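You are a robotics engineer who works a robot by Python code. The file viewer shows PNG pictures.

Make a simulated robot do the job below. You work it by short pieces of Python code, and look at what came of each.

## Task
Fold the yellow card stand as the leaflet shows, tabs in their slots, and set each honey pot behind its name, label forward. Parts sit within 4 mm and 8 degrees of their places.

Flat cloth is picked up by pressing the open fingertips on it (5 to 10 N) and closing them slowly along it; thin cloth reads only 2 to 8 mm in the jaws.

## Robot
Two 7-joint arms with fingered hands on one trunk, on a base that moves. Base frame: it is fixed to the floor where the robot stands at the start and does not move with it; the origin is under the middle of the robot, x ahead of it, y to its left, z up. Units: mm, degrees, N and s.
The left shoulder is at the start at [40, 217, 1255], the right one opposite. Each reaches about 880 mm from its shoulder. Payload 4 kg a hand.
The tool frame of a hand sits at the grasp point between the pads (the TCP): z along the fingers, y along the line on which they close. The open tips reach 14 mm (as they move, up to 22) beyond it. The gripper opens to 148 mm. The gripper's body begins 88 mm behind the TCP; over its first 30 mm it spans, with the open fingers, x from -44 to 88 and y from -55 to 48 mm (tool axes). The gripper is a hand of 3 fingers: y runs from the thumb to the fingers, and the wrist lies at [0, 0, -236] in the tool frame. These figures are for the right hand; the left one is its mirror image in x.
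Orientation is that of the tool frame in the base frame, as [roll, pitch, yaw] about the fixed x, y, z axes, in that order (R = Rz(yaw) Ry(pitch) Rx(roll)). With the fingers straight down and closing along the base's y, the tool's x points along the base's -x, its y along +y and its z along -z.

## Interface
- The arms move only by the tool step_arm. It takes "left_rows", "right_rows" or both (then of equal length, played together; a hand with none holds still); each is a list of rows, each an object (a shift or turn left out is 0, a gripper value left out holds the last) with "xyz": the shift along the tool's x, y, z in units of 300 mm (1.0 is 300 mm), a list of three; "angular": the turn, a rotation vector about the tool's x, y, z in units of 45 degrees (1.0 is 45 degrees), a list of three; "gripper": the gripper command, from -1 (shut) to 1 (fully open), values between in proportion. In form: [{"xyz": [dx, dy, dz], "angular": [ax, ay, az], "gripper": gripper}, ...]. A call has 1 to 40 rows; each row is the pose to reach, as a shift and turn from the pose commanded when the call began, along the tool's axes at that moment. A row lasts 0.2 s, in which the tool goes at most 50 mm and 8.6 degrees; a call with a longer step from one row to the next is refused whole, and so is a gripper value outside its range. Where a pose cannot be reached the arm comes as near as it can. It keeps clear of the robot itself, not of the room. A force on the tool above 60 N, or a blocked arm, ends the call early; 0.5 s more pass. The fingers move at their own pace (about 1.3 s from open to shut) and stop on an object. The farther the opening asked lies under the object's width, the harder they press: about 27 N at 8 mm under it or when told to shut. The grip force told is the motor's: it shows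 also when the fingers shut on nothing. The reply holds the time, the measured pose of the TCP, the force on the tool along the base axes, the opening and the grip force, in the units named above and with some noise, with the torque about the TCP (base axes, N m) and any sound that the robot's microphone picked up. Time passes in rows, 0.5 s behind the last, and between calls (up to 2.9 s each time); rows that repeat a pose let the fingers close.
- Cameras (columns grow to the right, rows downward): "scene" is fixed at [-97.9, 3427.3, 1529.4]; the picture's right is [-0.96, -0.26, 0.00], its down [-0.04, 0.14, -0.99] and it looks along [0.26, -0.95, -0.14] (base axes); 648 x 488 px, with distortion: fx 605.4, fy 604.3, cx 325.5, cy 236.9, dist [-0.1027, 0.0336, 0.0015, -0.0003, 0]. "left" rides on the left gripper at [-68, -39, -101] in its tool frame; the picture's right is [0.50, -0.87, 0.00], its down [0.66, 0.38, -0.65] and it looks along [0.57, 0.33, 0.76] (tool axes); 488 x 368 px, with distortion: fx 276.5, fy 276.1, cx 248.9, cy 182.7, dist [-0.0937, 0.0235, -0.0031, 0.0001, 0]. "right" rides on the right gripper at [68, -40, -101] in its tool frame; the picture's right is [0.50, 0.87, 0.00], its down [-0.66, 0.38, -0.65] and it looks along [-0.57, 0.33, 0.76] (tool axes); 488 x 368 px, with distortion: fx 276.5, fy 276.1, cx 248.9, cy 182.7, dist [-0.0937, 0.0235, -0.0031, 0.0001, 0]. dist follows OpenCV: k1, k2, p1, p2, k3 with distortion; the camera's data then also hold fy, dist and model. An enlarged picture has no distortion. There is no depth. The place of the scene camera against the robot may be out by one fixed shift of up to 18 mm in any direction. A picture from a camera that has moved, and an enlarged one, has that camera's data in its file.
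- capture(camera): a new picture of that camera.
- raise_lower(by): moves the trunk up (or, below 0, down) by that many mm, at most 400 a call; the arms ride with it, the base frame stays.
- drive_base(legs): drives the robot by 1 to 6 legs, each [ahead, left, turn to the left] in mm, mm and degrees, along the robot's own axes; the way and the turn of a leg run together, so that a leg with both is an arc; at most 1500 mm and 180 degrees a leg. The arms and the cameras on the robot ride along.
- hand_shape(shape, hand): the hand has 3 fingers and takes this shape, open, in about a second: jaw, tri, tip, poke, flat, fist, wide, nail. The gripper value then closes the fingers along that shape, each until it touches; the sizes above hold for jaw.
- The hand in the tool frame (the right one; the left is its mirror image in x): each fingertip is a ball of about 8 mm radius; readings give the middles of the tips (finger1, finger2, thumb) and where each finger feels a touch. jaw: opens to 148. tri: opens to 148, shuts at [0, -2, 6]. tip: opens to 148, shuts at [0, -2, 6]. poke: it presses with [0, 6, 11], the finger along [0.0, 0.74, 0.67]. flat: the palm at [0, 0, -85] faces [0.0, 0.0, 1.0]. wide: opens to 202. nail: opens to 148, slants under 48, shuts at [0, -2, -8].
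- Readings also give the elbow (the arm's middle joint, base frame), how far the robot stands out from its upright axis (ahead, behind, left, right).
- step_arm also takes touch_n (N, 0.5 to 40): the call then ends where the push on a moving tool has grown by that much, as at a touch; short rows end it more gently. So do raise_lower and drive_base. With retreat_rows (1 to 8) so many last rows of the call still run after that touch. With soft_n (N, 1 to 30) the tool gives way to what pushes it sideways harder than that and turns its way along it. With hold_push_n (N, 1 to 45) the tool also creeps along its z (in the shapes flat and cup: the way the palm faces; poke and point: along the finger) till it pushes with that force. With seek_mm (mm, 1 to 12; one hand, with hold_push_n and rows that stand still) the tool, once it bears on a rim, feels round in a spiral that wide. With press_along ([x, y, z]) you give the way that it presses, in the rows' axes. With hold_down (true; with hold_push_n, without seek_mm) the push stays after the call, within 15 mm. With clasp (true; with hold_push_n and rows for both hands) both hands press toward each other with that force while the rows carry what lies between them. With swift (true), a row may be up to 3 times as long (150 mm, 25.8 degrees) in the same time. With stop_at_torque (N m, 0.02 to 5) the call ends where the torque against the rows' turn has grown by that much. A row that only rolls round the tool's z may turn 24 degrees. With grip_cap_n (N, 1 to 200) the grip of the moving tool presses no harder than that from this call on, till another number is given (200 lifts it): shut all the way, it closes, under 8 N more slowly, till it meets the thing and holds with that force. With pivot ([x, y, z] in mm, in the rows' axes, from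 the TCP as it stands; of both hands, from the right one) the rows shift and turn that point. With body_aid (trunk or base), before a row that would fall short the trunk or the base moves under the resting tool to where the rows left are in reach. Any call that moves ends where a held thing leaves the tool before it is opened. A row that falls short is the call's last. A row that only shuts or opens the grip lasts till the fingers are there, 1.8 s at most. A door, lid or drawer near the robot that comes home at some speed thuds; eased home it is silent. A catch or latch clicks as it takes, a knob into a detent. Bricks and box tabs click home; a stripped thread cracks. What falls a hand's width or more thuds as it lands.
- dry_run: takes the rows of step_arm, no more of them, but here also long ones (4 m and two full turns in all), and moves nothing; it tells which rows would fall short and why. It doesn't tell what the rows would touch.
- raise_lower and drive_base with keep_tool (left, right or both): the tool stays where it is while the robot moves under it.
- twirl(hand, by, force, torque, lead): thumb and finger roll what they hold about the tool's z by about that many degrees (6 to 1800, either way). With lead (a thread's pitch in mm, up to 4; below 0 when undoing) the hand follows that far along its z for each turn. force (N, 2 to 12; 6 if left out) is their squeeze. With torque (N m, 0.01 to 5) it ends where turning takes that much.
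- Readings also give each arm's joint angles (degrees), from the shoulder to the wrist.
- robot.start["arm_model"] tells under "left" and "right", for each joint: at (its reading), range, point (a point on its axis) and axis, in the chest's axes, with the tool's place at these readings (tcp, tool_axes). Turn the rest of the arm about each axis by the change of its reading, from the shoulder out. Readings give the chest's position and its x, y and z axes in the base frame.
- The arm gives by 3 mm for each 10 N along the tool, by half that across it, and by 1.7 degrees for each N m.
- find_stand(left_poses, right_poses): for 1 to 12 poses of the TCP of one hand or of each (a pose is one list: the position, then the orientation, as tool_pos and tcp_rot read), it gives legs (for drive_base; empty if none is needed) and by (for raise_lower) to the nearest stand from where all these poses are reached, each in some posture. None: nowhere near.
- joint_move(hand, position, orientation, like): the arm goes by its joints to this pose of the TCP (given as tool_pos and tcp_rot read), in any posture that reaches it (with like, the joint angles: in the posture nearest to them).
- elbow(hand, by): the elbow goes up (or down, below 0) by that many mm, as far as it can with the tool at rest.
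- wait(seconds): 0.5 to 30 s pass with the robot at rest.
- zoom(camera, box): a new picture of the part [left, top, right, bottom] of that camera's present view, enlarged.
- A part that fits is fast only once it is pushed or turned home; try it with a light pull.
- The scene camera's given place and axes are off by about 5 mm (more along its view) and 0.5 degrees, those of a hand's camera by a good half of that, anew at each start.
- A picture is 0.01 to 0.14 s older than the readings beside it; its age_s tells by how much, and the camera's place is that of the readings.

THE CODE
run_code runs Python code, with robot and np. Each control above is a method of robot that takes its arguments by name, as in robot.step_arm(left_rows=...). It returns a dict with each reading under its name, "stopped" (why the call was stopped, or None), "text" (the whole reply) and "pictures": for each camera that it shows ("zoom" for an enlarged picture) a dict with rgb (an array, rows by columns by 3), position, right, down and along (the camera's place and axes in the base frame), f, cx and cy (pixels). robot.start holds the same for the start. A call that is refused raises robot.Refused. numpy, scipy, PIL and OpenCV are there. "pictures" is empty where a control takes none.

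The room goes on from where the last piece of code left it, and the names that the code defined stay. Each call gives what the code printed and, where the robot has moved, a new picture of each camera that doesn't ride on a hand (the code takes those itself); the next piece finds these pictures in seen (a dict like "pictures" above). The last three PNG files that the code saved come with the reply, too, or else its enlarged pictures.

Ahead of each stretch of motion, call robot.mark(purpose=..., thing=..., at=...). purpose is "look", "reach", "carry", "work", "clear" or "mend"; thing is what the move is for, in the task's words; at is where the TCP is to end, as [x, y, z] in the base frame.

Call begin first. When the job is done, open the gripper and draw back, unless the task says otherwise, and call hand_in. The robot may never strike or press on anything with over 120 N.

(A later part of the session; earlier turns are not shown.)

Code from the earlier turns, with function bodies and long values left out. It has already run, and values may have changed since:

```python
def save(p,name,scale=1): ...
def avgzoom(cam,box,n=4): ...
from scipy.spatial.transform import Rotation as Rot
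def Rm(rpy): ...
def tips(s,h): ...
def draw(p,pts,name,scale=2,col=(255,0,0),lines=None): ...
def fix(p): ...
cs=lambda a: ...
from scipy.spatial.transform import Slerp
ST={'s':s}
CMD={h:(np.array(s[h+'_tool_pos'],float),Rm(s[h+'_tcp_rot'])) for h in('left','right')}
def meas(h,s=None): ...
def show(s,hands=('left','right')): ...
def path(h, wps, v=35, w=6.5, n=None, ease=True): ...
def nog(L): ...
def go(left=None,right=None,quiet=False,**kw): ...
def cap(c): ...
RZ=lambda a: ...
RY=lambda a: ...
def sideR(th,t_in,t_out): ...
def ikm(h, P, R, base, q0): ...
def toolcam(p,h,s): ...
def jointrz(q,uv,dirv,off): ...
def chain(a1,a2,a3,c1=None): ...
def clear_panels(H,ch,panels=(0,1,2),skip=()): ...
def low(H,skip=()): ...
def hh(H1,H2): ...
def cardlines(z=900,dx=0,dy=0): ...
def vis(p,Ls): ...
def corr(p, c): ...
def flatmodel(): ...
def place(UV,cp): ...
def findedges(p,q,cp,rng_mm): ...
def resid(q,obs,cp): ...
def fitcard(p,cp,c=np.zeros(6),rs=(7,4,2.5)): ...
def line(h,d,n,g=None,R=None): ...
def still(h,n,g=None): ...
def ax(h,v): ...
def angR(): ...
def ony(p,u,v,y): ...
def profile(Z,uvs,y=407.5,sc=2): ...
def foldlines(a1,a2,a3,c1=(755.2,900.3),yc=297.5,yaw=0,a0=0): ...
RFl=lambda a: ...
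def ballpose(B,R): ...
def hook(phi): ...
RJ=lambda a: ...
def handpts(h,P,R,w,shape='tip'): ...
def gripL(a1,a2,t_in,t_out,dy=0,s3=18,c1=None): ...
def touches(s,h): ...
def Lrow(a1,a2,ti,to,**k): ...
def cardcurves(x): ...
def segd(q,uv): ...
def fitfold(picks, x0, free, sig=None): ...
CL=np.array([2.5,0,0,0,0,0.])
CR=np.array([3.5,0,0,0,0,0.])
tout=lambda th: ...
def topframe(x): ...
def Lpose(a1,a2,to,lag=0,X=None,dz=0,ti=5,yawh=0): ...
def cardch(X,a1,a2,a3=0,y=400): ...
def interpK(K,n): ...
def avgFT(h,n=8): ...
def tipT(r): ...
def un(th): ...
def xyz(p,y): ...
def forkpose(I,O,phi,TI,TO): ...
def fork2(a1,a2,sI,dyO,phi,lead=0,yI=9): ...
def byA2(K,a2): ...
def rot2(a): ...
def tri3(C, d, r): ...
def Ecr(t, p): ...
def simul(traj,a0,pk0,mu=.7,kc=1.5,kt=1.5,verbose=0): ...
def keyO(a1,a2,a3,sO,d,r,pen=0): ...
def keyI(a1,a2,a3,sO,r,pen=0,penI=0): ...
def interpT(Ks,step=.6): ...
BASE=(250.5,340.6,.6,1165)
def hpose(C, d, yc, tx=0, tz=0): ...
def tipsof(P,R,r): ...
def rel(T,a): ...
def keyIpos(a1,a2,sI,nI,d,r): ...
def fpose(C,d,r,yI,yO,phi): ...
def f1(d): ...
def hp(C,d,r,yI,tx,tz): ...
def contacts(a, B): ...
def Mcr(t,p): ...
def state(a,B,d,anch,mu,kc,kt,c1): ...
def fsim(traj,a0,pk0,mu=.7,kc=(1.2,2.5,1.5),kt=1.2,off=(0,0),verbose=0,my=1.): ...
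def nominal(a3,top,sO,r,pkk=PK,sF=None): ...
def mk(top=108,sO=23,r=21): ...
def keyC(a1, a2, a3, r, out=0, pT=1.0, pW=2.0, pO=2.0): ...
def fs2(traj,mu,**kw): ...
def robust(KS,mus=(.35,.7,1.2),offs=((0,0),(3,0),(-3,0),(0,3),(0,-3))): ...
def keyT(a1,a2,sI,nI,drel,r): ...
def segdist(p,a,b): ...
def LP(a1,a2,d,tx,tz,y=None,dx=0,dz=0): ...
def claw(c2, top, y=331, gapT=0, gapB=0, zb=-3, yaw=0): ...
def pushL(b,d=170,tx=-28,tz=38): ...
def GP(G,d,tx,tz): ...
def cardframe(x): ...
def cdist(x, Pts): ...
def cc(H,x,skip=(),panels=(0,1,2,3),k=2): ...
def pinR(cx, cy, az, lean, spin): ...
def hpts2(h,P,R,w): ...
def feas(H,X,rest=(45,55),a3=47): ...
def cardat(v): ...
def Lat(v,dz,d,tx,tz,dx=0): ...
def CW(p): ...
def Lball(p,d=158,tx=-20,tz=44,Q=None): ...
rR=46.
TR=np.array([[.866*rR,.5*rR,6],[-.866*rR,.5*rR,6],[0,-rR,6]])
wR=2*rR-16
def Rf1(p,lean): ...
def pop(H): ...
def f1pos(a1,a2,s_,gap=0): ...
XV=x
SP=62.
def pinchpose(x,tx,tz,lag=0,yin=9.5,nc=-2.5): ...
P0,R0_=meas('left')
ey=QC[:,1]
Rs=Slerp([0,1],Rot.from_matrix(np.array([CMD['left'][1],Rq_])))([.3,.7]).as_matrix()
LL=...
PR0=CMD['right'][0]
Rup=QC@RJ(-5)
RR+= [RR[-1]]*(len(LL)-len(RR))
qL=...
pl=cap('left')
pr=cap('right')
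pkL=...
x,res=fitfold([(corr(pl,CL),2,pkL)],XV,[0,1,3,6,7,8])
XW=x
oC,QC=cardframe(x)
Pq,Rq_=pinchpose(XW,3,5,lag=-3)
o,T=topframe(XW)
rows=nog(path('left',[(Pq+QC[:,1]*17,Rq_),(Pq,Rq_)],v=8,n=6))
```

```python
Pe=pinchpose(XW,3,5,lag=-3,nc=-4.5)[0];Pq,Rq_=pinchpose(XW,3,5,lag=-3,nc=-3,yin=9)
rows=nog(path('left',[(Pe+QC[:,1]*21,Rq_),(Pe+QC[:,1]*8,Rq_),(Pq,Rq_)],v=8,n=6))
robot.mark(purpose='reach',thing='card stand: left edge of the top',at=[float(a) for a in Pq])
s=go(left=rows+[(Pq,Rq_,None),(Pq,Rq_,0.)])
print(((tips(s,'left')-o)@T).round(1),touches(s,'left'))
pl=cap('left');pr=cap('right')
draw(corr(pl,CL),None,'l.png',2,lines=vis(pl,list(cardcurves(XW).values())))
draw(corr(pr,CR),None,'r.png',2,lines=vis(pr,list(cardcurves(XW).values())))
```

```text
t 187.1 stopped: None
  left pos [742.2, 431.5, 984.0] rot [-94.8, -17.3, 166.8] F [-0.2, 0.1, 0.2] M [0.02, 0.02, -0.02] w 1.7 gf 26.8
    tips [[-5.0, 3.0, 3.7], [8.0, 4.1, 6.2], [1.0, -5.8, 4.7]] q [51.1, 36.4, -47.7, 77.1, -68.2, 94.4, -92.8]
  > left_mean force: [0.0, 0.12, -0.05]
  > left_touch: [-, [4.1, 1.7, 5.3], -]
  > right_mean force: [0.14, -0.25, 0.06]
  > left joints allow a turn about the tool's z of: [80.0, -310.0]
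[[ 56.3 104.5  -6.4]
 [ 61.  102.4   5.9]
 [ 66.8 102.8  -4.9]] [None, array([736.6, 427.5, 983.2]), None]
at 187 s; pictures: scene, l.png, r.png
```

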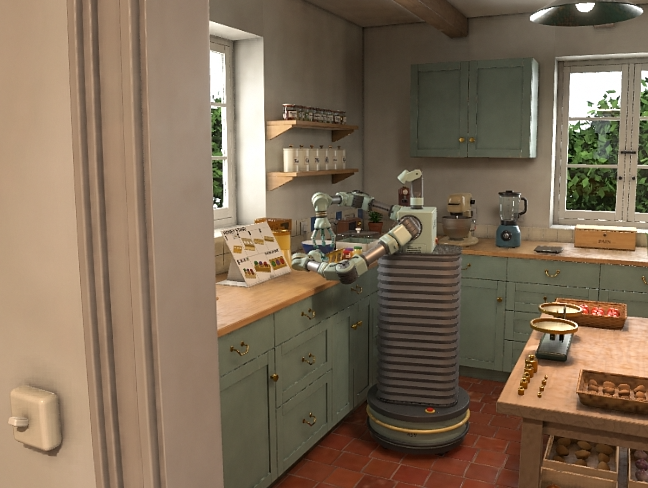

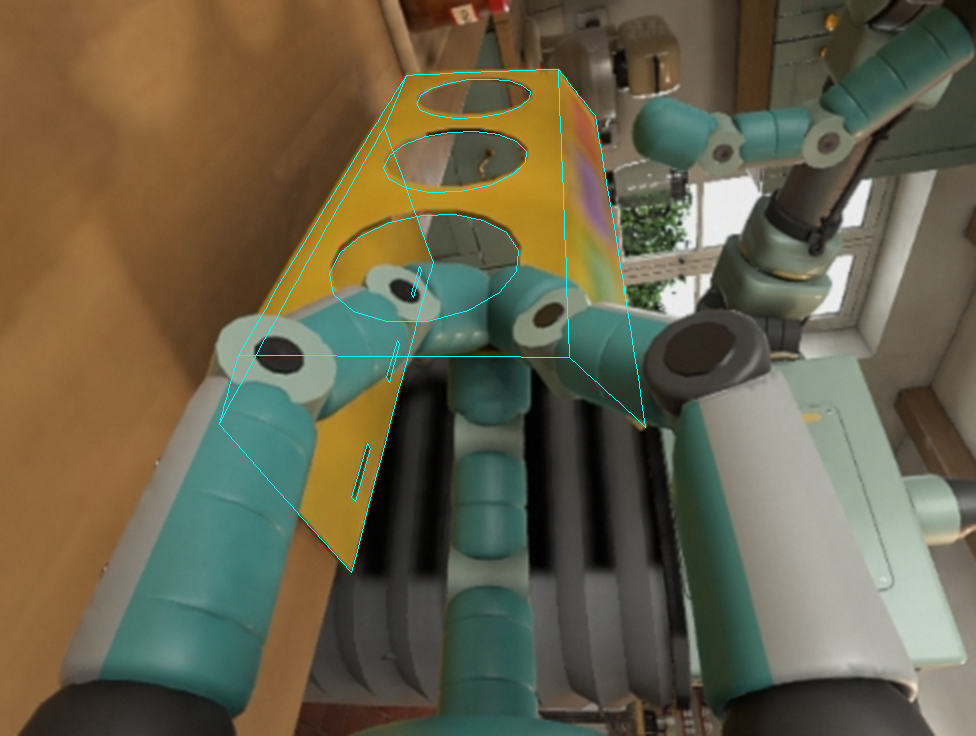

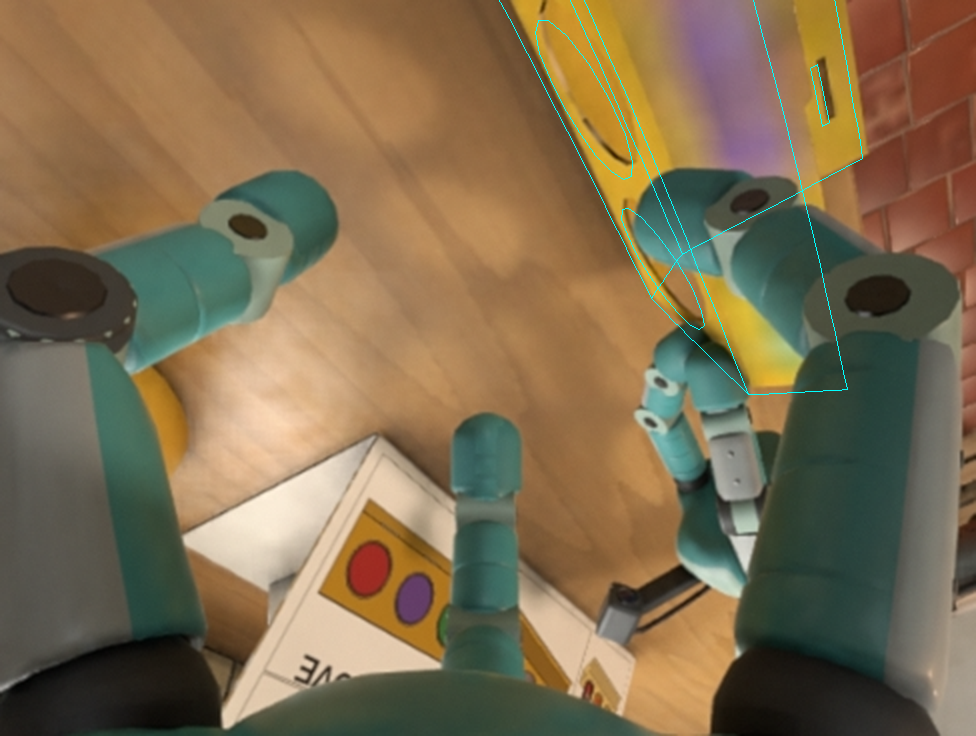

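```python
XT=XW.copy();XT[:4]=768,299,901,0.5
o0,Q0=cardframe(XW);P0,R0_=CMD['left'];Pl=Q0.T@(P0-o0);Rl=Q0.T@R0_
n_=11;LL=[]
for i in range(1,n_+1):
    v=i/n_;v=v-.6*np.sin(2*np.pi*v)/(2*np.pi);o,Q=cardframe(XW*(1-v)+XT*v);LL.append((o+Q@Pl+[0,0,.5*np.sin(np.pi*v)],Q@Rl,None))
print(LL[-1][0],cc(handpts('right',*meas('right'),wR),XT),min(hh(handpts('left',*a[:2],0),handpts('right',*meas('right'),wR))[0] for a in LL))
robot.mark(purpose='mend',thing='card stand: slide it back to its place',at=[float(a) for a in LL[-1][0]])
s=go(left=LL)
pl=cap('left');pr=cap('right')
draw(corr(pl,CL),None,'l.png',2,lines=vis(pl,list(cardcurves(XT).values())))
draw(corr(pr,CR),None,'r.png',2,lines=vis(pr,list(cardcurves(XT).values())))
```

```text
[784.22 406.11 984.96] [(19.3, 'th2', 3), (21.2, 'th2', 2)] 39.1
t 190.0 stopped: None
  left pos [783.7, 406.3, 985.7] rot [-94.8, -17.5, 178.8] F [1.3, 0.4, -0.3] M [0.02, 0.03, 0.01] w 1.8 gf 27.0
    tips [[-5.0, 2.0, 4.3], [8.0, 4.1, 6.2], [-0.7, -6.3, 4.6]] q [48.6, 34.4, -44.0, 80.3, -68.6, 78.0, -81.0]
  > left_touch: [-, [3.7, 2.0, 5.9], -]
  > left joints allow a turn about the tool's z of: [90.0, -310.0]
at 190 s; pictures: scene, l.png, r.png
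```

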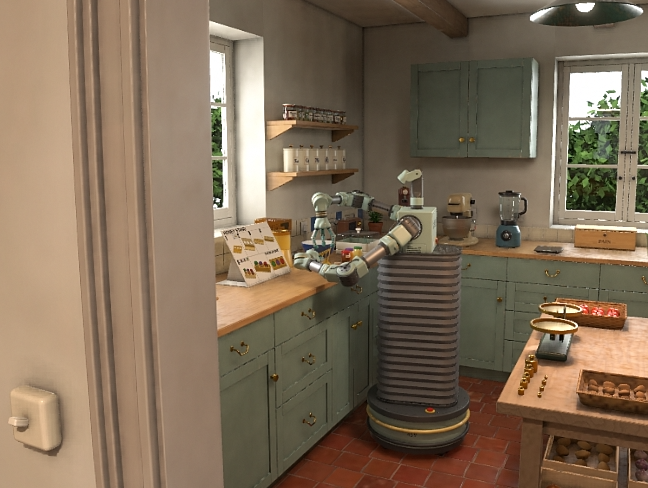

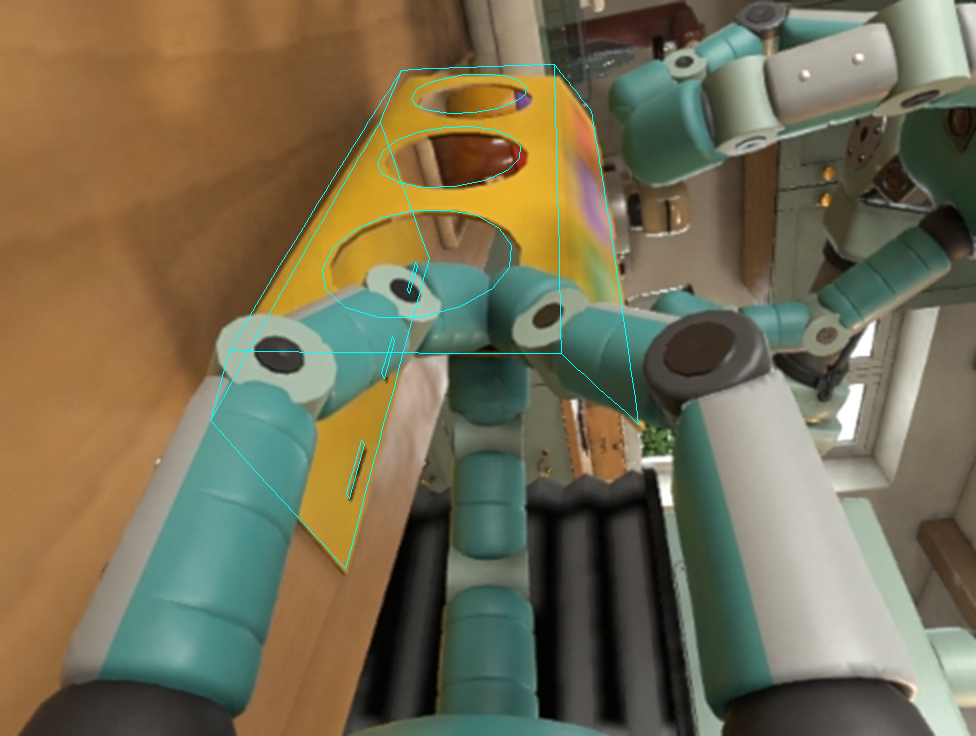

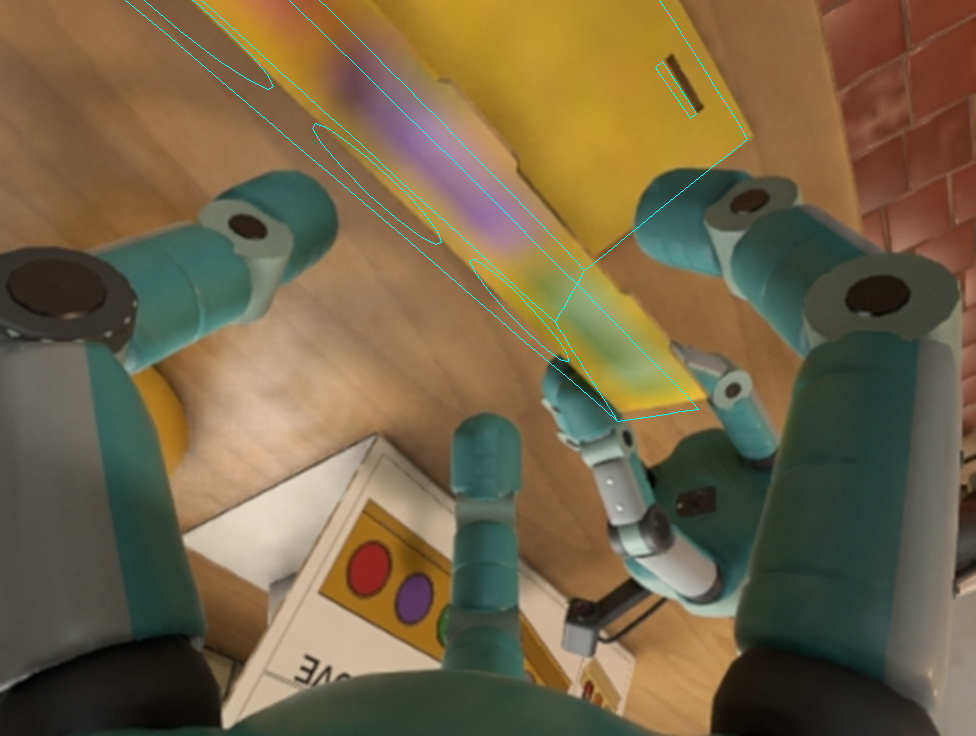

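```python
XT[:4]=768,298,901,-.3;oC,QC=cardframe(XT)
gT=np.array([2.6,1.2,5.4]);P0,R0_=CMD['left'];o,T=topframe(XT);gtop=T.T@(P0+R0_@gT-o);print(gtop)
def LPn(x,tx,tz,lag=0):
    o,T=topframe(x);R=Rm([0,0,x[3]])@hpose((0,0),x[6]+x[7]-60-lag,0,tx,tz)[1];return o+T@gtop-R@gT,R,None
def claw2(x,y=35,gapT=0,gapB=0,back=2.):
    # x: card; back fingertips on crease 2 ('back' mm behind it), front fingertip on the top
    o,Q=cardframe(x);c2=chain(x[6],x[7],0,(0,0))[1];u,n=un(x[6]+x[7]);L=1.5*rR
    B=c2+np.array([back,np.sqrt(8.2**2-back**2)+gapB]);dn=-(8.2+gapT)-(B-c2)@n;Fp=B+n*dn+u*np.sqrt(L*L-dn*dn)
    lean=-np.degrees(np.arctan2(Fp[1]-B[1],B[0]-Fp[0]));R=Q@RJ(lean)
    return o+Q@xyz(Fp,y)-R@TR[0],R,None
N=22;LL=[];XS=[]
for i in range(1,N+1):
    v=i/N;v=v-.5*np.sin(2*np.pi*v)/(2*np.pi);x=XT.copy();x[6]=42+(86-42)*v;x[7]=57.6+(82-57.6)*v;XS.append(x)
    LL.append(LPn(x,3.8-7.8*v,5+11*v**1.3,lag=-3+3*v))
print(LL[0][0]-P0,np.degrees(Rot.from_matrix(R0_.T@LL[0][1]).magnitude()))
Pc,Rc_,_=claw2(XS[-1],gapT=13,gapB=13)
CMD['right']=(meas('right')[0],CMD['right'][1])
RR=still('right',10)+nog(path('right',[(Pc+[6,0,40],QC@RJ(-11)),(Pc,Rc_)],n=N-10))
qL=np.array(ST['s']['left_joint angles'])
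for i in range(1,N,2):
    HL=handpts('left',*LL[i][:2],0);HR=handpts('right',*RR[i][:2],wR);qL,eL,_=ikm('left',*LL[i][:2],BASE,qL)
    print(i,round(XS[i][6]+XS[i][7]),cc(HR,XS[i],k=1),hh(HL,HR),low(HL)[0],qL.round(0),round(eL))
```

```text
[ 62.4  102.96   1.22]
[-1.95 -0.07  0.17] 2.1306078006088254
1 103 [(20.8, 'fA2', 3)] (40.1, 'th2', 'fB2') ('wrist', 48.7) [ 49.  34. -45.  79. -69.  80. -85.] 0
3 107 [(18.3, 'fA2', 3)] (42.4, 'th2', 'fB2') ('wrist', 50.4) [ 48.  35. -44.  81. -70.  79. -88.] 0
5 113 [(19.7, 'fA2', 3)] (46.7, 'th2', 'fB2') ('wrist', 52.6) [ 46.  36. -43.  85. -71.  77. -91.] 0
7 120 [(27.9, 'fA2', 3)] (54.0, 'th2', 'fB2') ('wrist', 55.1) [ 45.  37. -42.  89. -72.  74. -94.] 0
9 129 [(37.4, 'fA2', 3)] (64.0, 'th2', 'fB2') ('fA0', 48.2) [ 43.  38. -41.  93. -74.  72. -99.] 0
11 138 [(42.0, 'fA2', 2)] (65.8, 'th2', 'fA2') ('fA0', 39.6) [  41.   40.  -41.   97.  -76.   70. -105.] 0
13 147 [(44.4, 'fA2', 2)] (63.0, 'fB1', 'fB2') ('fA0', 31.0) [  40.   41.  -40.  100.  -78.   68. -110.] 0
15 155 [(42.4, 'fA2', 2)] (55.0, 'fB1', 'fB2') ('fA0', 23.6) [  39.   42.  -40.  102.  -80.   66. -114.] 0
17 161 [(36.2, 'fA2', 2)] (47.4, 'fB1', 'fB2') ('fA0', 17.8) [  38.   42.  -40.  104.  -82.   65. -118.] 0
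19 165 [(24.9, 'fA2', 2)] (42.8, 'fB1', 'fB2') ('fA0', 13.6) [  37.   43.  -40.  105.  -83.   64. -121.] 0
21 168 [(12.2, 'fB2', 1)] (41.8, 'fB2', 'fB2') ('fA0', 10.5) [  37.   43.  -41.  106.  -84.   63. -123.] 0
at 190 s; pictures: none, as the robot has not moved
```

```python
robot.mark(purpose='work',thing='card stand: fold the top over',at=[float(a) for a in LL[-1][0]])
s=go(left=LL,right=RR)
print(((tips(s,'left')-oC)@QC).round(1),touches(s,'left'));print(((tips(s,'right')-oC)@QC).round(1))
pl=cap('left');pr=cap('right');XP=XS[-1]
draw(corr(pl,CL),None,'l.png',2,lines=vis(pl,list(cardcurves(XP).values())));save(pl,'l2.png',2)
draw(corr(pr,CR),None,'r.png',2,lines=vis(pr,list(cardcurves(XP).values())))
```

```text
t 194.8 stopped: None
  left pos [710.2, 406.5, 951.1] rot [-112.3, 46.4, 167.1] F [-0.5, -0.6, 1.1] M [-0.24, 0.0, 0.08] w 1.9 gf 26.8
    tips [[-7.2, 2.2, 3.8], [8.5, 4.8, 6.3], [-0.7, -6.3, 4.6]] q [36.9, 43.2, -40.3, 106.8, -83.2, 62.6, -122.6]
  right pos [751.5, 335.5, 963.1] rot [173.9, -10.5, -150.0] F [0.3, 0.2, -1.2] M [0.0, -0.03, -0.01] w 75.6 gf 0.1
    tips [[40.3, 22.4, 6.4], [-39.8, 23.3, 6.3], [-0.2, -45.5, 6.6]] q [99.5, 9.8, -100.3, 75.6, -102.6, 108.1, 90.1]
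  > left_touch: [-, [3.7, 2.0, 5.3], -]
  > left joints allow a turn about the tool's z of: [50.0, -360.0]
  > right joints allow a turn about the tool's z of: [110.0, -260.0]
[[-51.6 103.9  52.9]
 [-60.1 104.5  39.2]
 [-62.2 102.2  53.4]] [None, array([709.5, 402.4, 945.8]), None]
[[-63.1  36.9  65.5]
 [  4.5  77.4  51.1]
 [  4.2  -2.   50.9]]
at 195 s; pictures: scene, l.png, l2.png, r.png
```

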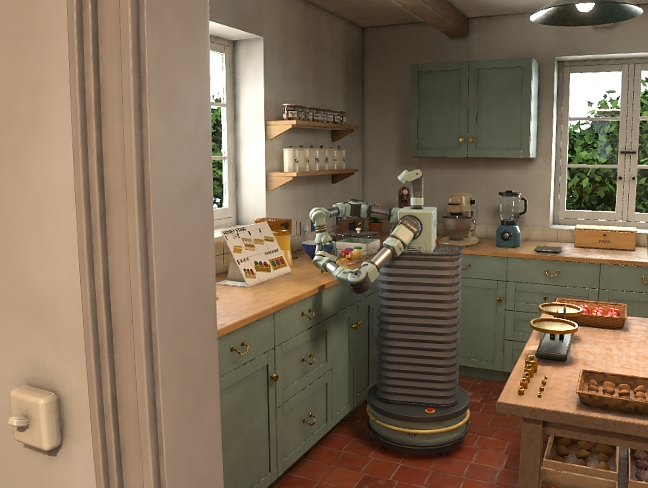

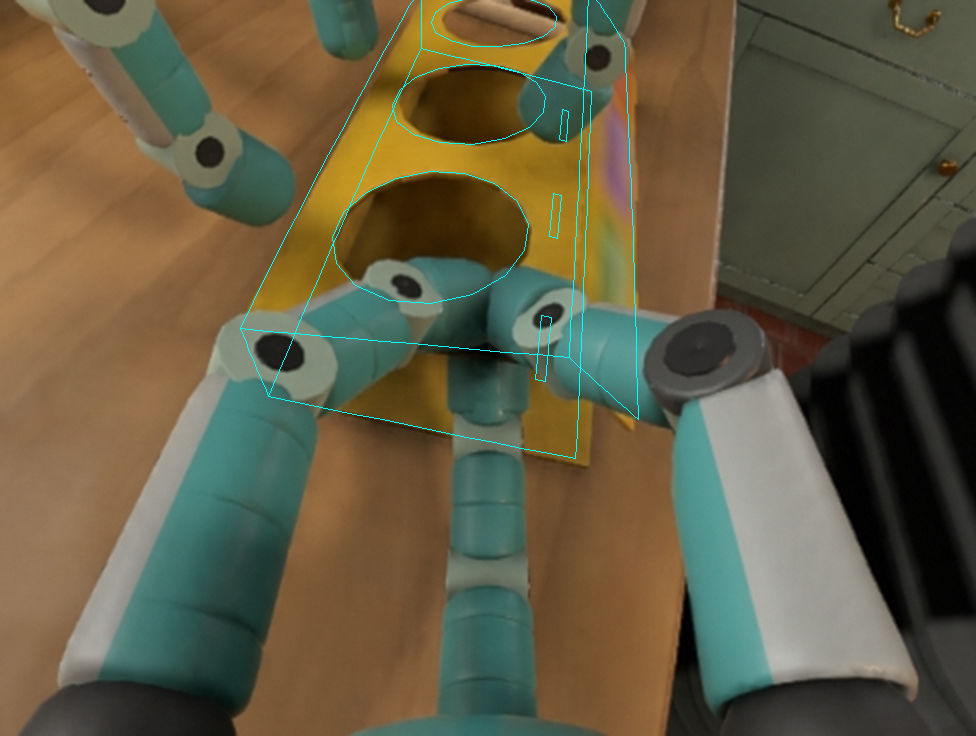

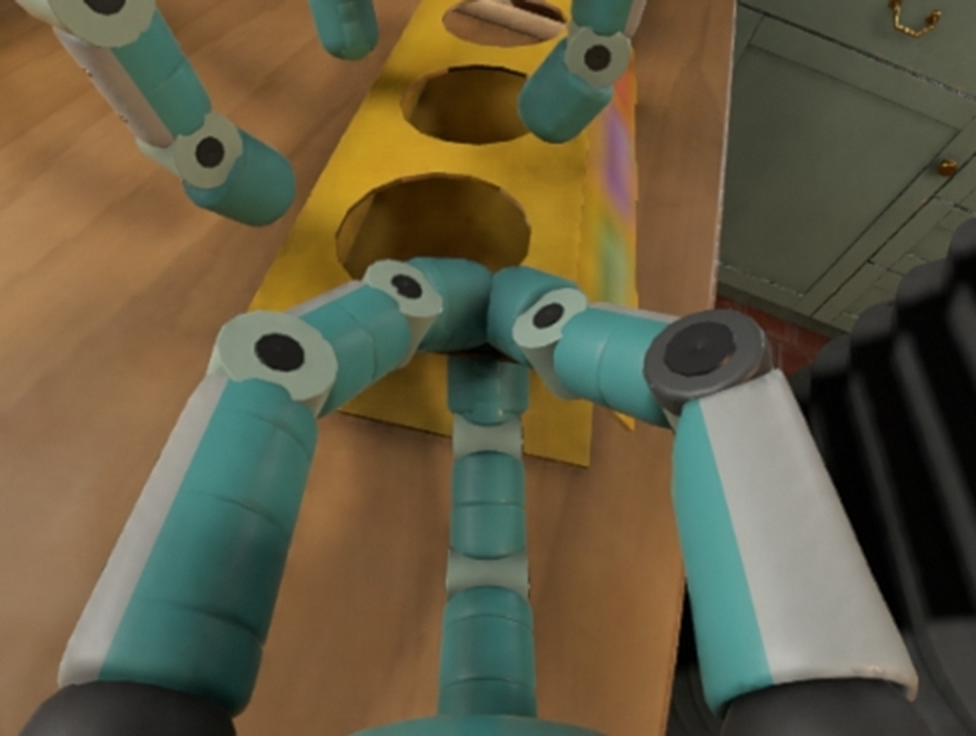

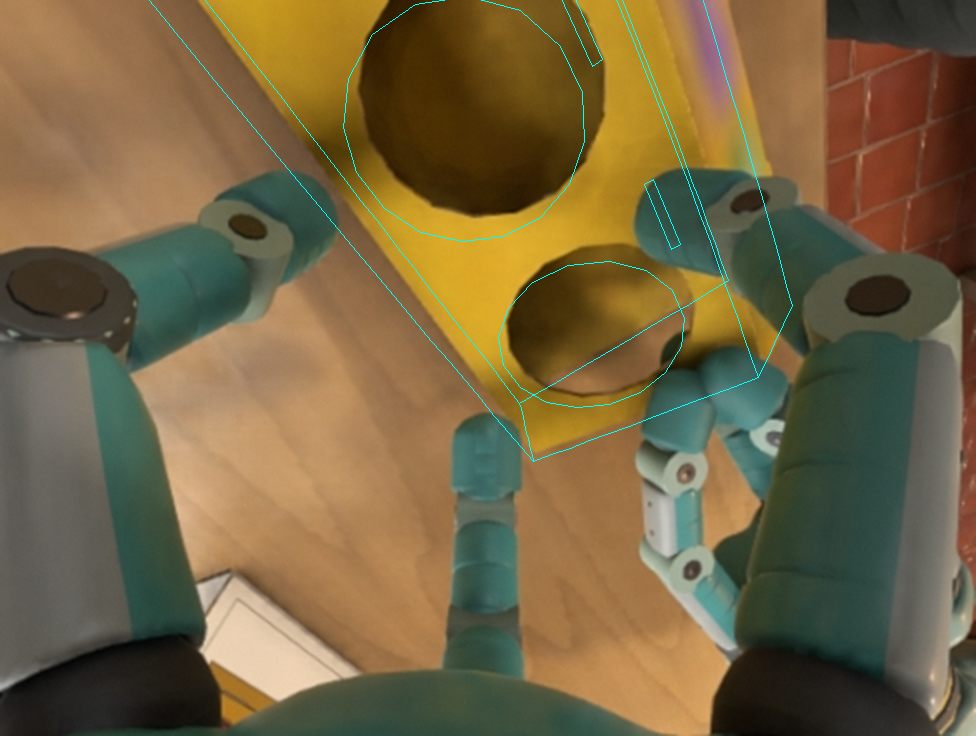

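```python
pkL=[('c2',246,310),('c2',420,3),('c2',330,160),('tL',435,352),('c3',578,280),('c3',587,150),('c4',637,300),('c4',636,100),('fL+c4',633,431),('c0+bL',588,466),('bL',345,414),('c0',591,410),
 ('hL',440,173),('hL',336,238),('hL',529,232),('hM',475,65),('hM',403,105),('hM',470,143),('hR',443,20),('hR',505,45)]
pkR=[('c2+tL',537,453),('c2',200,3),('c2',420,300),('tL',630,424),('c3',648,5),('c3',700,160),('c4',722,20),('c4',758,140),('hM',485,215),('hM',360,85),('hM',605,85),('hM',392,5),('hL',508,325),('hL',620,244),('hL',585,396),('hL',692,315),('sM',597,62)]
x,res=fitfold([(corr(pl,CL),2,pkL)],XP,[0,1,3,6,7,8]);print(x.round(1),res.round(1))
x2,res=fitfold([(corr(pr,CR),2,pkR)],x,[0,1,3,6,7,8],sig=[10,10,3,2,3,5]);print(x2.round(1),res.round(1))
for X in(x,x2):
    C=cardcurves(X);print({k:(C[k][-1].round(1).tolist(),C[k][0].round(1).tolist()) for k in('c0','c1','c2','c3','c4')})
XA=x;XAr=x2
```

```text
[761.3 298.2 901.   -1.8   0.    0.   78.9  87.2  54.9] [ 2.1  1.7  1.2  2.7 -1.4 -0.1 -1.2 -1.1  2.3  0.3 -0.3  1.5 -0.   0.
  0.1  0.4  0.2 -0.6  1.3  0.8 -0.1  1.6]
[764.7 294.6 901.   -2.1   0.    0.   91.1  78.5  51.8] [-0.4  0.5 -1.3 -0.1  3.4  1.2  0.6  0.7 -1.9  2.5 -0.8 -1.4 -0.4  0.4
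  0.1  0.1 -0.2 -2.6  0.3 -0.4 -0.1  6.1 -2.9 -0.6]
{'c0': ([670.3, 411.1, 901.0], [663.3, 191.2, 901.0]), 'c1': ([764.8, 408.1, 901.0], [757.8, 188.2, 901.0]), 'c2': ([771.0, 407.9, 933.0], [764.1, 188.0, 933.0]), 'c3': ([692.3, 410.4, 952.5], [685.3, 190.5, 952.5]), 'c4': ([667.7, 411.2, 931.2], [660.8, 191.3, 931.2])}
{'c0': ([674.2, 407.9, 901.0], [666.3, 188.0, 901.0]), 'c1': ([768.7, 404.5, 901.0], [760.8, 184.6, 901.0]), 'c2': ([768.0, 404.5, 933.6], [760.1, 184.7, 933.6]), 'c3': ([688.2, 407.4, 948.3], [680.3, 187.5, 948.3]), 'c4': ([663.8, 408.2, 926.8], [655.9, 188.4, 926.8])}
at 195 s; pictures: none, as the robot has not moved
```

```python
Z=avgzoom('right',[160,0,400,180],3);Zc=corr(Z,CR)
im=np.clip((Z['rgb']/255.)**.7*255,0,255).astype(np.uint8);Zc['rgb']=im
draw(Zc,None,'z.png',2,lines=vis(Zc,[cardcurves(XAr)[k] for k in('sM','sL','hM','hL','c2','c3','bL','c1')]))
```

```text
at 195 s; pictures: z.png
```

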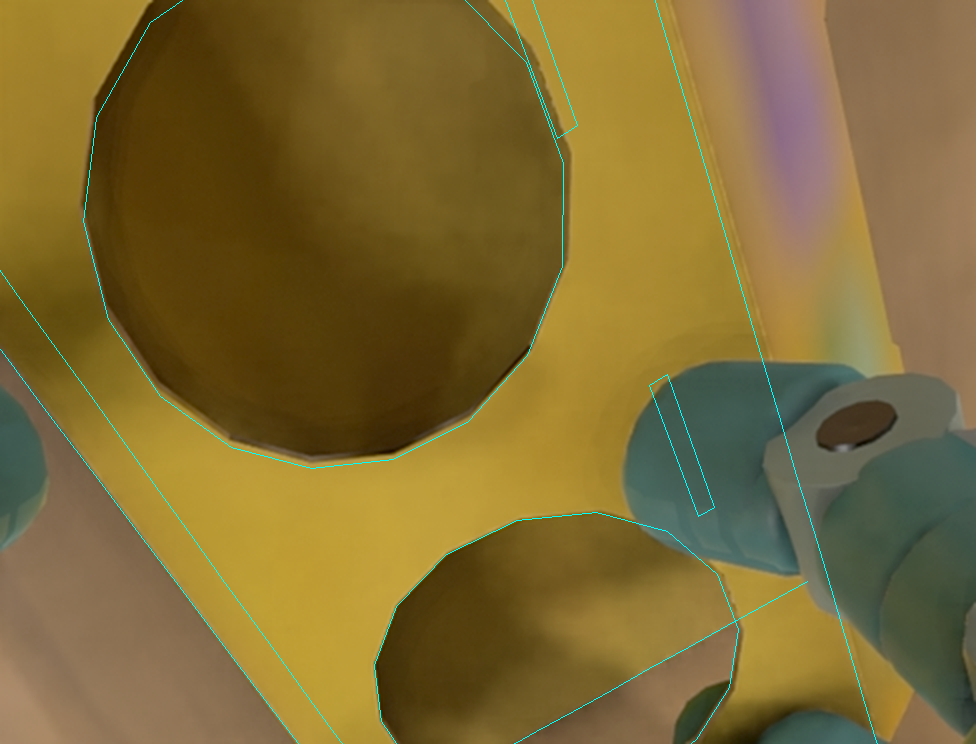

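```python
XB=XAr.copy();XB[6]=79;XB[7]=168.5-79;XB[0]+=-32.6*(cs(79)-cs(91.1))+.5;XB[1]=295.5
print(XB.round(1),cardcurves(XB)['c2'][16])
CMD['right']=(meas('right')[0],CMD['right'][1])
Pc,Rc_,_=claw2(XB,gapT=0,gapB=-1.5,back=1.5);print(Pc,CMD['right'][0],(Pc+TR@Rc_.T).round(1))
RR=nog(path('right',[(Pc+[0,0,5],Rc_),(Pc,Rc_)],v=5,n=6))
robot.mark(purpose='reach',thing='card stand: hold the top down',at=[float(a) for a in Pc])
s=go(right=RR+[RR[-1]]);show(s,['left'])
oC,QC=cardframe(XB);print(((tips(s,'right')-oC)@QC).round(1),touches(s,'right'))
pl=cap('left');pr=cap('right')
draw(corr(pl,CL),None,'l.png',2,lines=vis(pl,list(cardcurves(XA).values())))
draw(corr(pr,CR),None,'r.png',2,lines=vis(pr,list(cardcurves(XB).values())))
```

```text
[758.4 295.5 901.   -2.1   0.    0.   79.   89.5  51.8] [765.89 331.92 933.  ]
[746.23 330.96 950.48] [751.5 335.5 963.1] [[700.1 332.6 954.8]
 [768.8 370.  939.6]
 [765.9 290.4 939.6]]
t 196.3 stopped: None
  right pos [745.9, 329.5, 954.9] rot [173.3, -10.8, -151.5] F [0.7, 0.0, 4.5] M [0.16, -0.09, -0.07] w 75.6 gf 0.1
    tips [[40.3, 22.4, 6.4], [-39.4, 22.7, 5.7], [-0.2, -45.5, 6.6]] q [98.1, 11.3, -99.8, 77.6, -102.7, 106.9, 92.8]
  > left_touch: [-, [3.8, 2.4, 4.6], -]
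  > right_touch: [-, [-39.8, 23.5, 15.1], [2.5, -48.8, 14.1]]
  > right joints allow a turn about the tool's z of: [80.0, -260.0]
t 196.3 stopped: None
  left pos [710.0, 406.6, 951.1] rot [-112.3, 46.4, 167.1] F [0.3, 0.4, 0.7] M [-0.21, -0.03, 0.05] w 1.9 gf 27.3
    tips [[-7.2, 2.2, 3.8], [8.5, 4.8, 6.3], [-0.7, -6.3, 4.6]] q [36.9, 43.2, -40.3, 106.7, -83.2, 62.7, -122.6]
  > left_touch: [-, [3.8, 2.4, 4.6], -]
  > right_touch: [-, [-39.8, 23.5, 15.1], [2.5, -48.8, 14.1]]
  > right joints allow a turn about the tool's z of: [80.0, -260.0]
[[-60.1  32.9  57.8]
 [  7.4  72.9  43.6]
 [  7.2  -5.8  42.2]] [None, array([766.3, 369.1, 935.4]), array([762.8, 285.4, 936. ])]
at 196 s; pictures: scene, l.png, r.png
```

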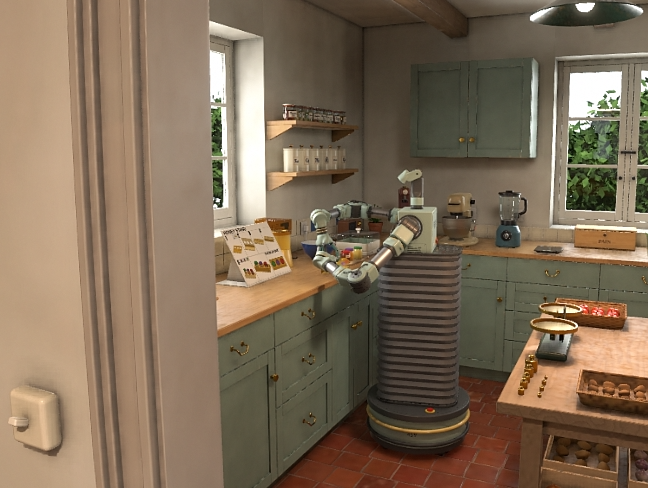

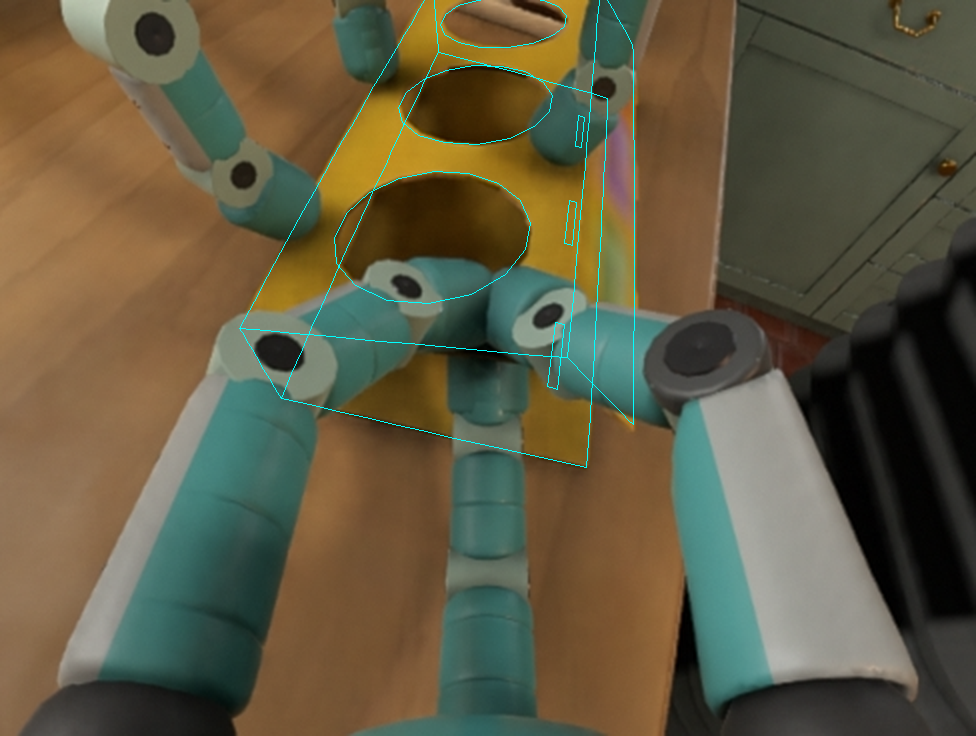

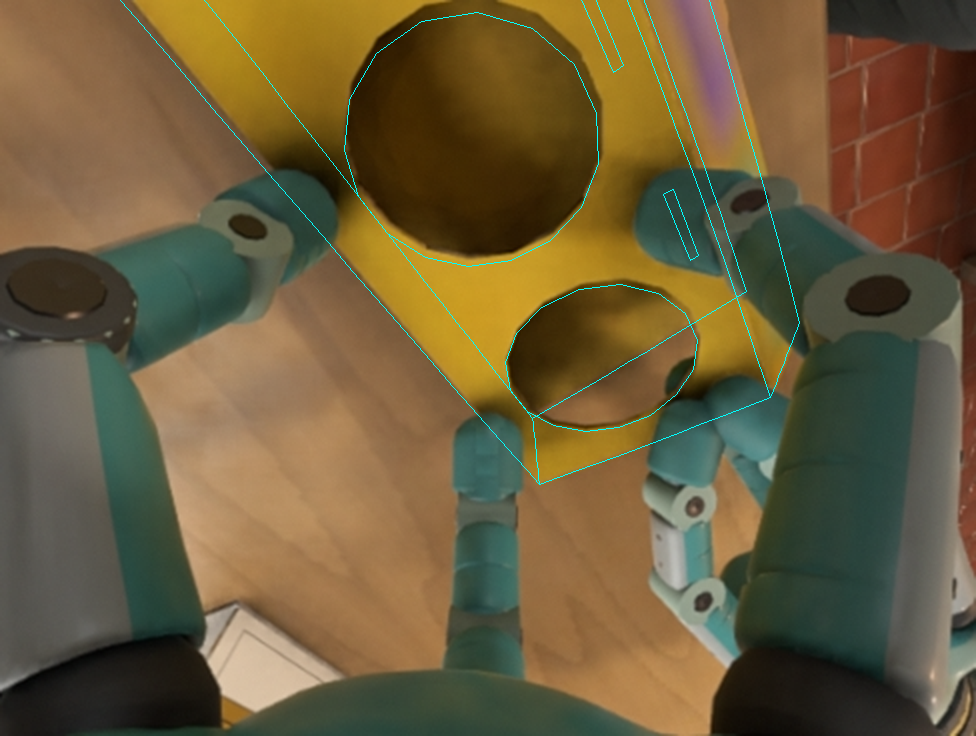

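```python
P0,R0_=CMD['left']
robot.mark(purpose='clear',thing='card stand: left edge of the top',at=[float(a) for a in P0])
s=go(left=[(P0,R0_,22.),(P0+[0,0,2.5],R0_,22.),(P0+[0,0,2.5],R0_,22.)]);show(s,['right'])
o,T=topframe(XA);print(((tips(s,'left')-o)@T).round(1),touches(s,'left'))
pl=cap('left');pr=cap('right')
draw(corr(pl,CL),None,'l.png',2,lines=vis(pl,list(cardcurves(XA).values())));save(pl,'l2.png',2)
draw(corr(pr,CR),None,'r.png',2,lines=vis(pr,list(cardcurves(XB).values())))
```

```text
t 198.0 stopped: None
  left pos [709.8, 406.3, 951.1] rot [-112.8, 46.2, 166.7] F [0.0, 0.2, 0.2] M [0.0, 0.03, -0.02] w 22.4 gf 0.1
    tips [[-16.0, 9.7, 5.9], [16.8, 10.0, 5.8], [-0.4, -18.7, 5.9]] q [37.4, 43.4, -40.4, 107.0, -83.4, 62.9, -122.1]
  > right_touch: [[42.6, 18.4, 14.7], [-38.9, 24.3, 14.7], [4.4, -51.2, 14.0]]
  > left joints allow a turn about the tool's z of: [50.0, -360.0]
t 198.0 stopped: None
  right pos [746.2, 329.6, 955.3] rot [173.1, -10.7, -151.4] F [0.9, -1.8, 6.5] M [0.11, -0.1, -0.01] w 76.6 gf 0.1
    tips [[40.3, 22.4, 6.4], [-39.4, 22.7, 5.7], [0.2, -47.5, 6.5]] q [98.1, 11.3, -99.7, 77.6, -102.7, 106.9, 92.8]
  > right_touch: [[42.6, 18.4, 14.7], [-38.9, 24.3, 14.7], [4.4, -51.2, 14.0]]
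  > left joints allow a turn about the tool's z of: [50.0, -360.0]
[[ 46.7 101.  -11. ]
 [ 62.4 105.7  17.5]
 [ 78.7  96.1 -10.1]] None
at 198 s; pictures: scene, l.png, l2.png, r.png
```

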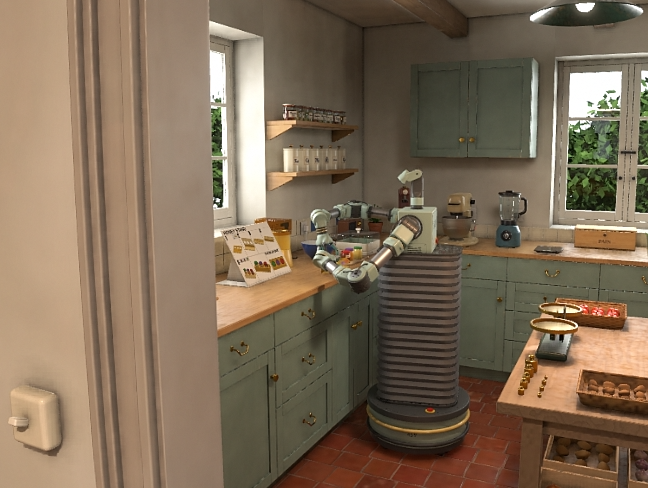

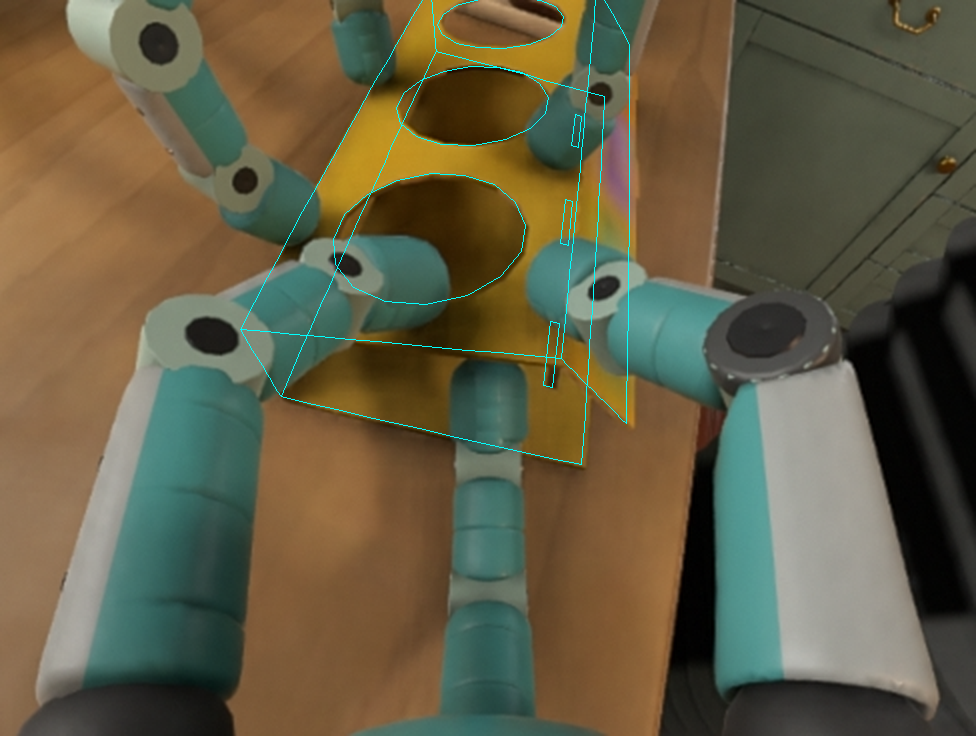

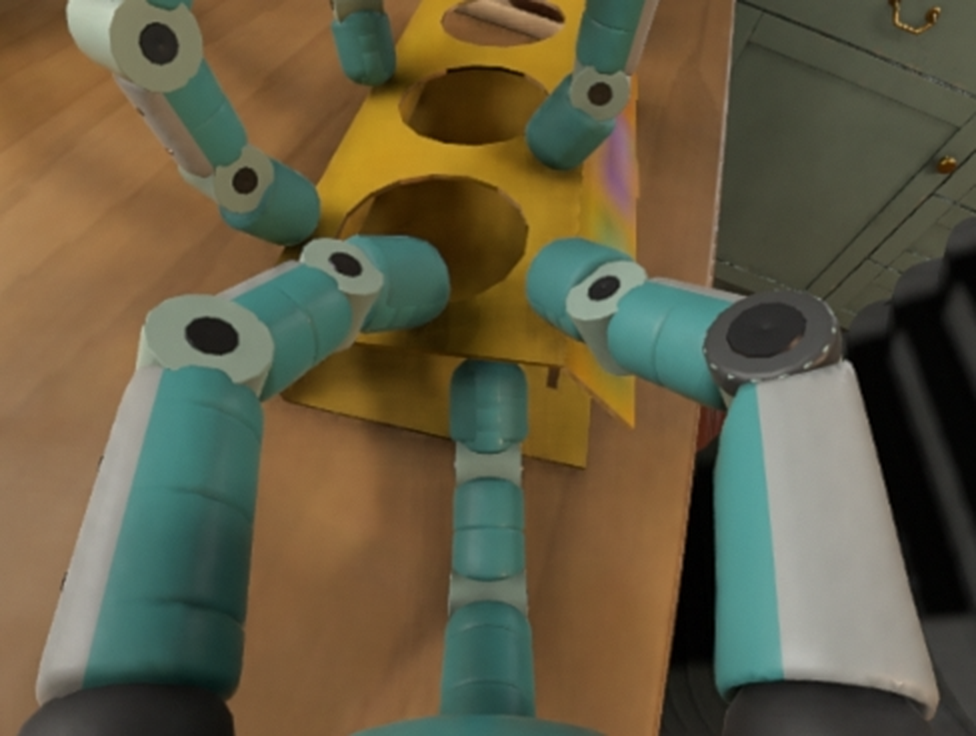

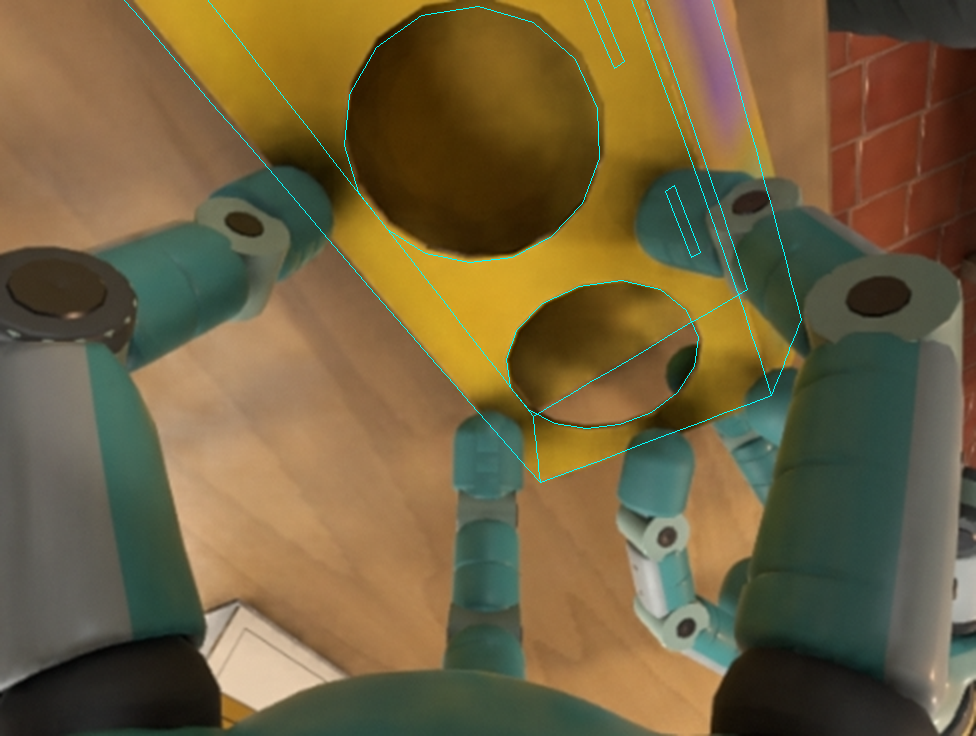

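```python
def rotabout(P,R,c,axis,ang):
    Rr=Rot.from_rotvec(np.array(axis)*np.radians(ang)).as_matrix();return c+Rr@(P-c),Rr@R
P0,R0_=CMD['left'];ey=QC[:,1];ex_=QC[:,0]
PP=dict(d=168,tx=-20,tz=38);Rw=Lball([0,0,0],**PP)[1]
Rs=Slerp([0,1],Rot.from_matrix(np.array([R0_,Rw])))([.35]).as_matrix()
LL=nog(path('left',[(P0+ey*15+[0,0,1],R0_),(P0+ey*31+[0,0,3],R0_),(P0+ey*40-ex_*18+[0,0,4],Rs[0])],v=6,w=5,n=13))
PR0,RR0=CMD['right'];cB=PR0+RR0@(TR[1]+TR[2])/2
RR=still('right',5)
for i in range(1,9):
    v=i/8;v=v-.5*np.sin(2*np.pi*v)/(2*np.pi);P,R=rotabout(PR0,RR0,cB,-ey,8.5*v);RR.append((P+QC@[-8.3*v,0,.5*v],R,None))
print(((RR[-1][0]+TR@RR[-1][1].T-oC)@QC).round(1),((PR0+TR@RR0.T-oC)@QC).round(1))
for i in range(len(LL)):
    x=XA.copy();v=max(0,(i-4)/8);x[6]+=13*v;x[7]-=4*v;H=handpts('left',*LL[i][:2],22);print(i,cc(H,x,k=1),low(H)[0])
```

```text
[[-69.4  35.   44.1]
 [ -0.6  74.8  39.1]
 [ -0.6  -4.8  39.1]] [[-59.6  35.   53.8]
 [  7.7  74.8  38.6]
 [  7.7  -4.8  38.6]]
0 [(2.0, 'th2', 2)] ('fA0', 7.1)
1 [(2.2, 'th2', 2)] ('fA0', 7.3)
2 [(2.5, 'th2', 2)] ('fA0', 7.6)
3 [(3.0, 'th2', 2)] ('fA0', 8.0)
4 [(5.5, 'th2', 2)] ('fA0', 8.6)
5 [(10.7, 'th2', 2)] ('fA0', 9.4)
6 [(14.9, 'th2', 2)] ('fA0', 10.0)
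7 [(17.0, 'th2', 2)] ('fA0', 11.5)
8 [(18.8, 'th2', 2)] ('fA0', 13.0)
9 [(20.3, 'th2', 2)] ('fA0', 14.6)
10 [(21.7, 'th2', 2)] ('fA0', 16.1)
11 [(23.0, 'th2', 2)] ('fA0', 17.6)
12 [(24.2, 'th2', 2)] ('fA0', 19.1)
at 198 s; pictures: none, as the robot has not moved
```

```python
robot.mark(purpose='work',thing='card stand: back wall upright, top level',at=[float(a) for a in RR[-1][0]])
s=go(left=LL,right=RR)
print(((tips(s,'right')-oC)@QC).round(1),touches(s,'right'))
pl=cap('left');pr=cap('right');XP=XA.copy();XP[6:]=92,84,54;XPr=XB.copy();XPr[6:]=92,84,54
draw(corr(pl,CL),None,'l.png',2,lines=vis(pl,list(cardcurves(XP).values())));save(pl,'l2.png',2)
draw(corr(pr,CR),None,'r.png',2,lines=vis(pr,list(cardcurves(XPr).values())))
```

```text
t 201.2 stopped: None
  left pos [691.4, 447.7, 957.3] rot [-142.5, 58.6, 137.1] F [0.1, -0.1, -0.1] M [-0.01, 0.01, 0.02] w 22.4 gf 0.0
    tips [[-16.0, 9.7, 5.9], [16.8, 10.0, 5.8], [-0.4, -18.7, 5.9]] q [39.5, 51.2, -40.5, 113.4, -88.3, 65.9, -135.8]
  right pos [736.8, 329.0, 951.3] rot [177.5, -3.3, -152.4] F [1.7, -0.8, 8.3] M [0.03, -0.17, -0.11] w 76.5 gf 0.0
    tips [[40.3, 22.4, 6.4], [-40.2, 22.5, 5.2], [-0.5, -45.7, 5.8]] q [98.6, 14.2, -98.5, 89.7, -108.9, 101.3, 105.5]
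  > right_touch: [-, [-40.8, 24.7, 14.7], [1.3, -50.2, 14.2]]
  > left joints allow a turn about the tool's z of: [30.0, -310.0]
  > right joints allow a turn about the tool's z of: [70.0, -280.0]
[[-69.2  32.3  47.2]
 [  0.7  72.2  43.8]
 [ -0.2  -6.7  42.5]] [None, array([760.5, 369.9, 935.4]), array([757.8, 284.1, 935. ])]
at 201 s; pictures: scene, l.png, l2.png, r.png
```

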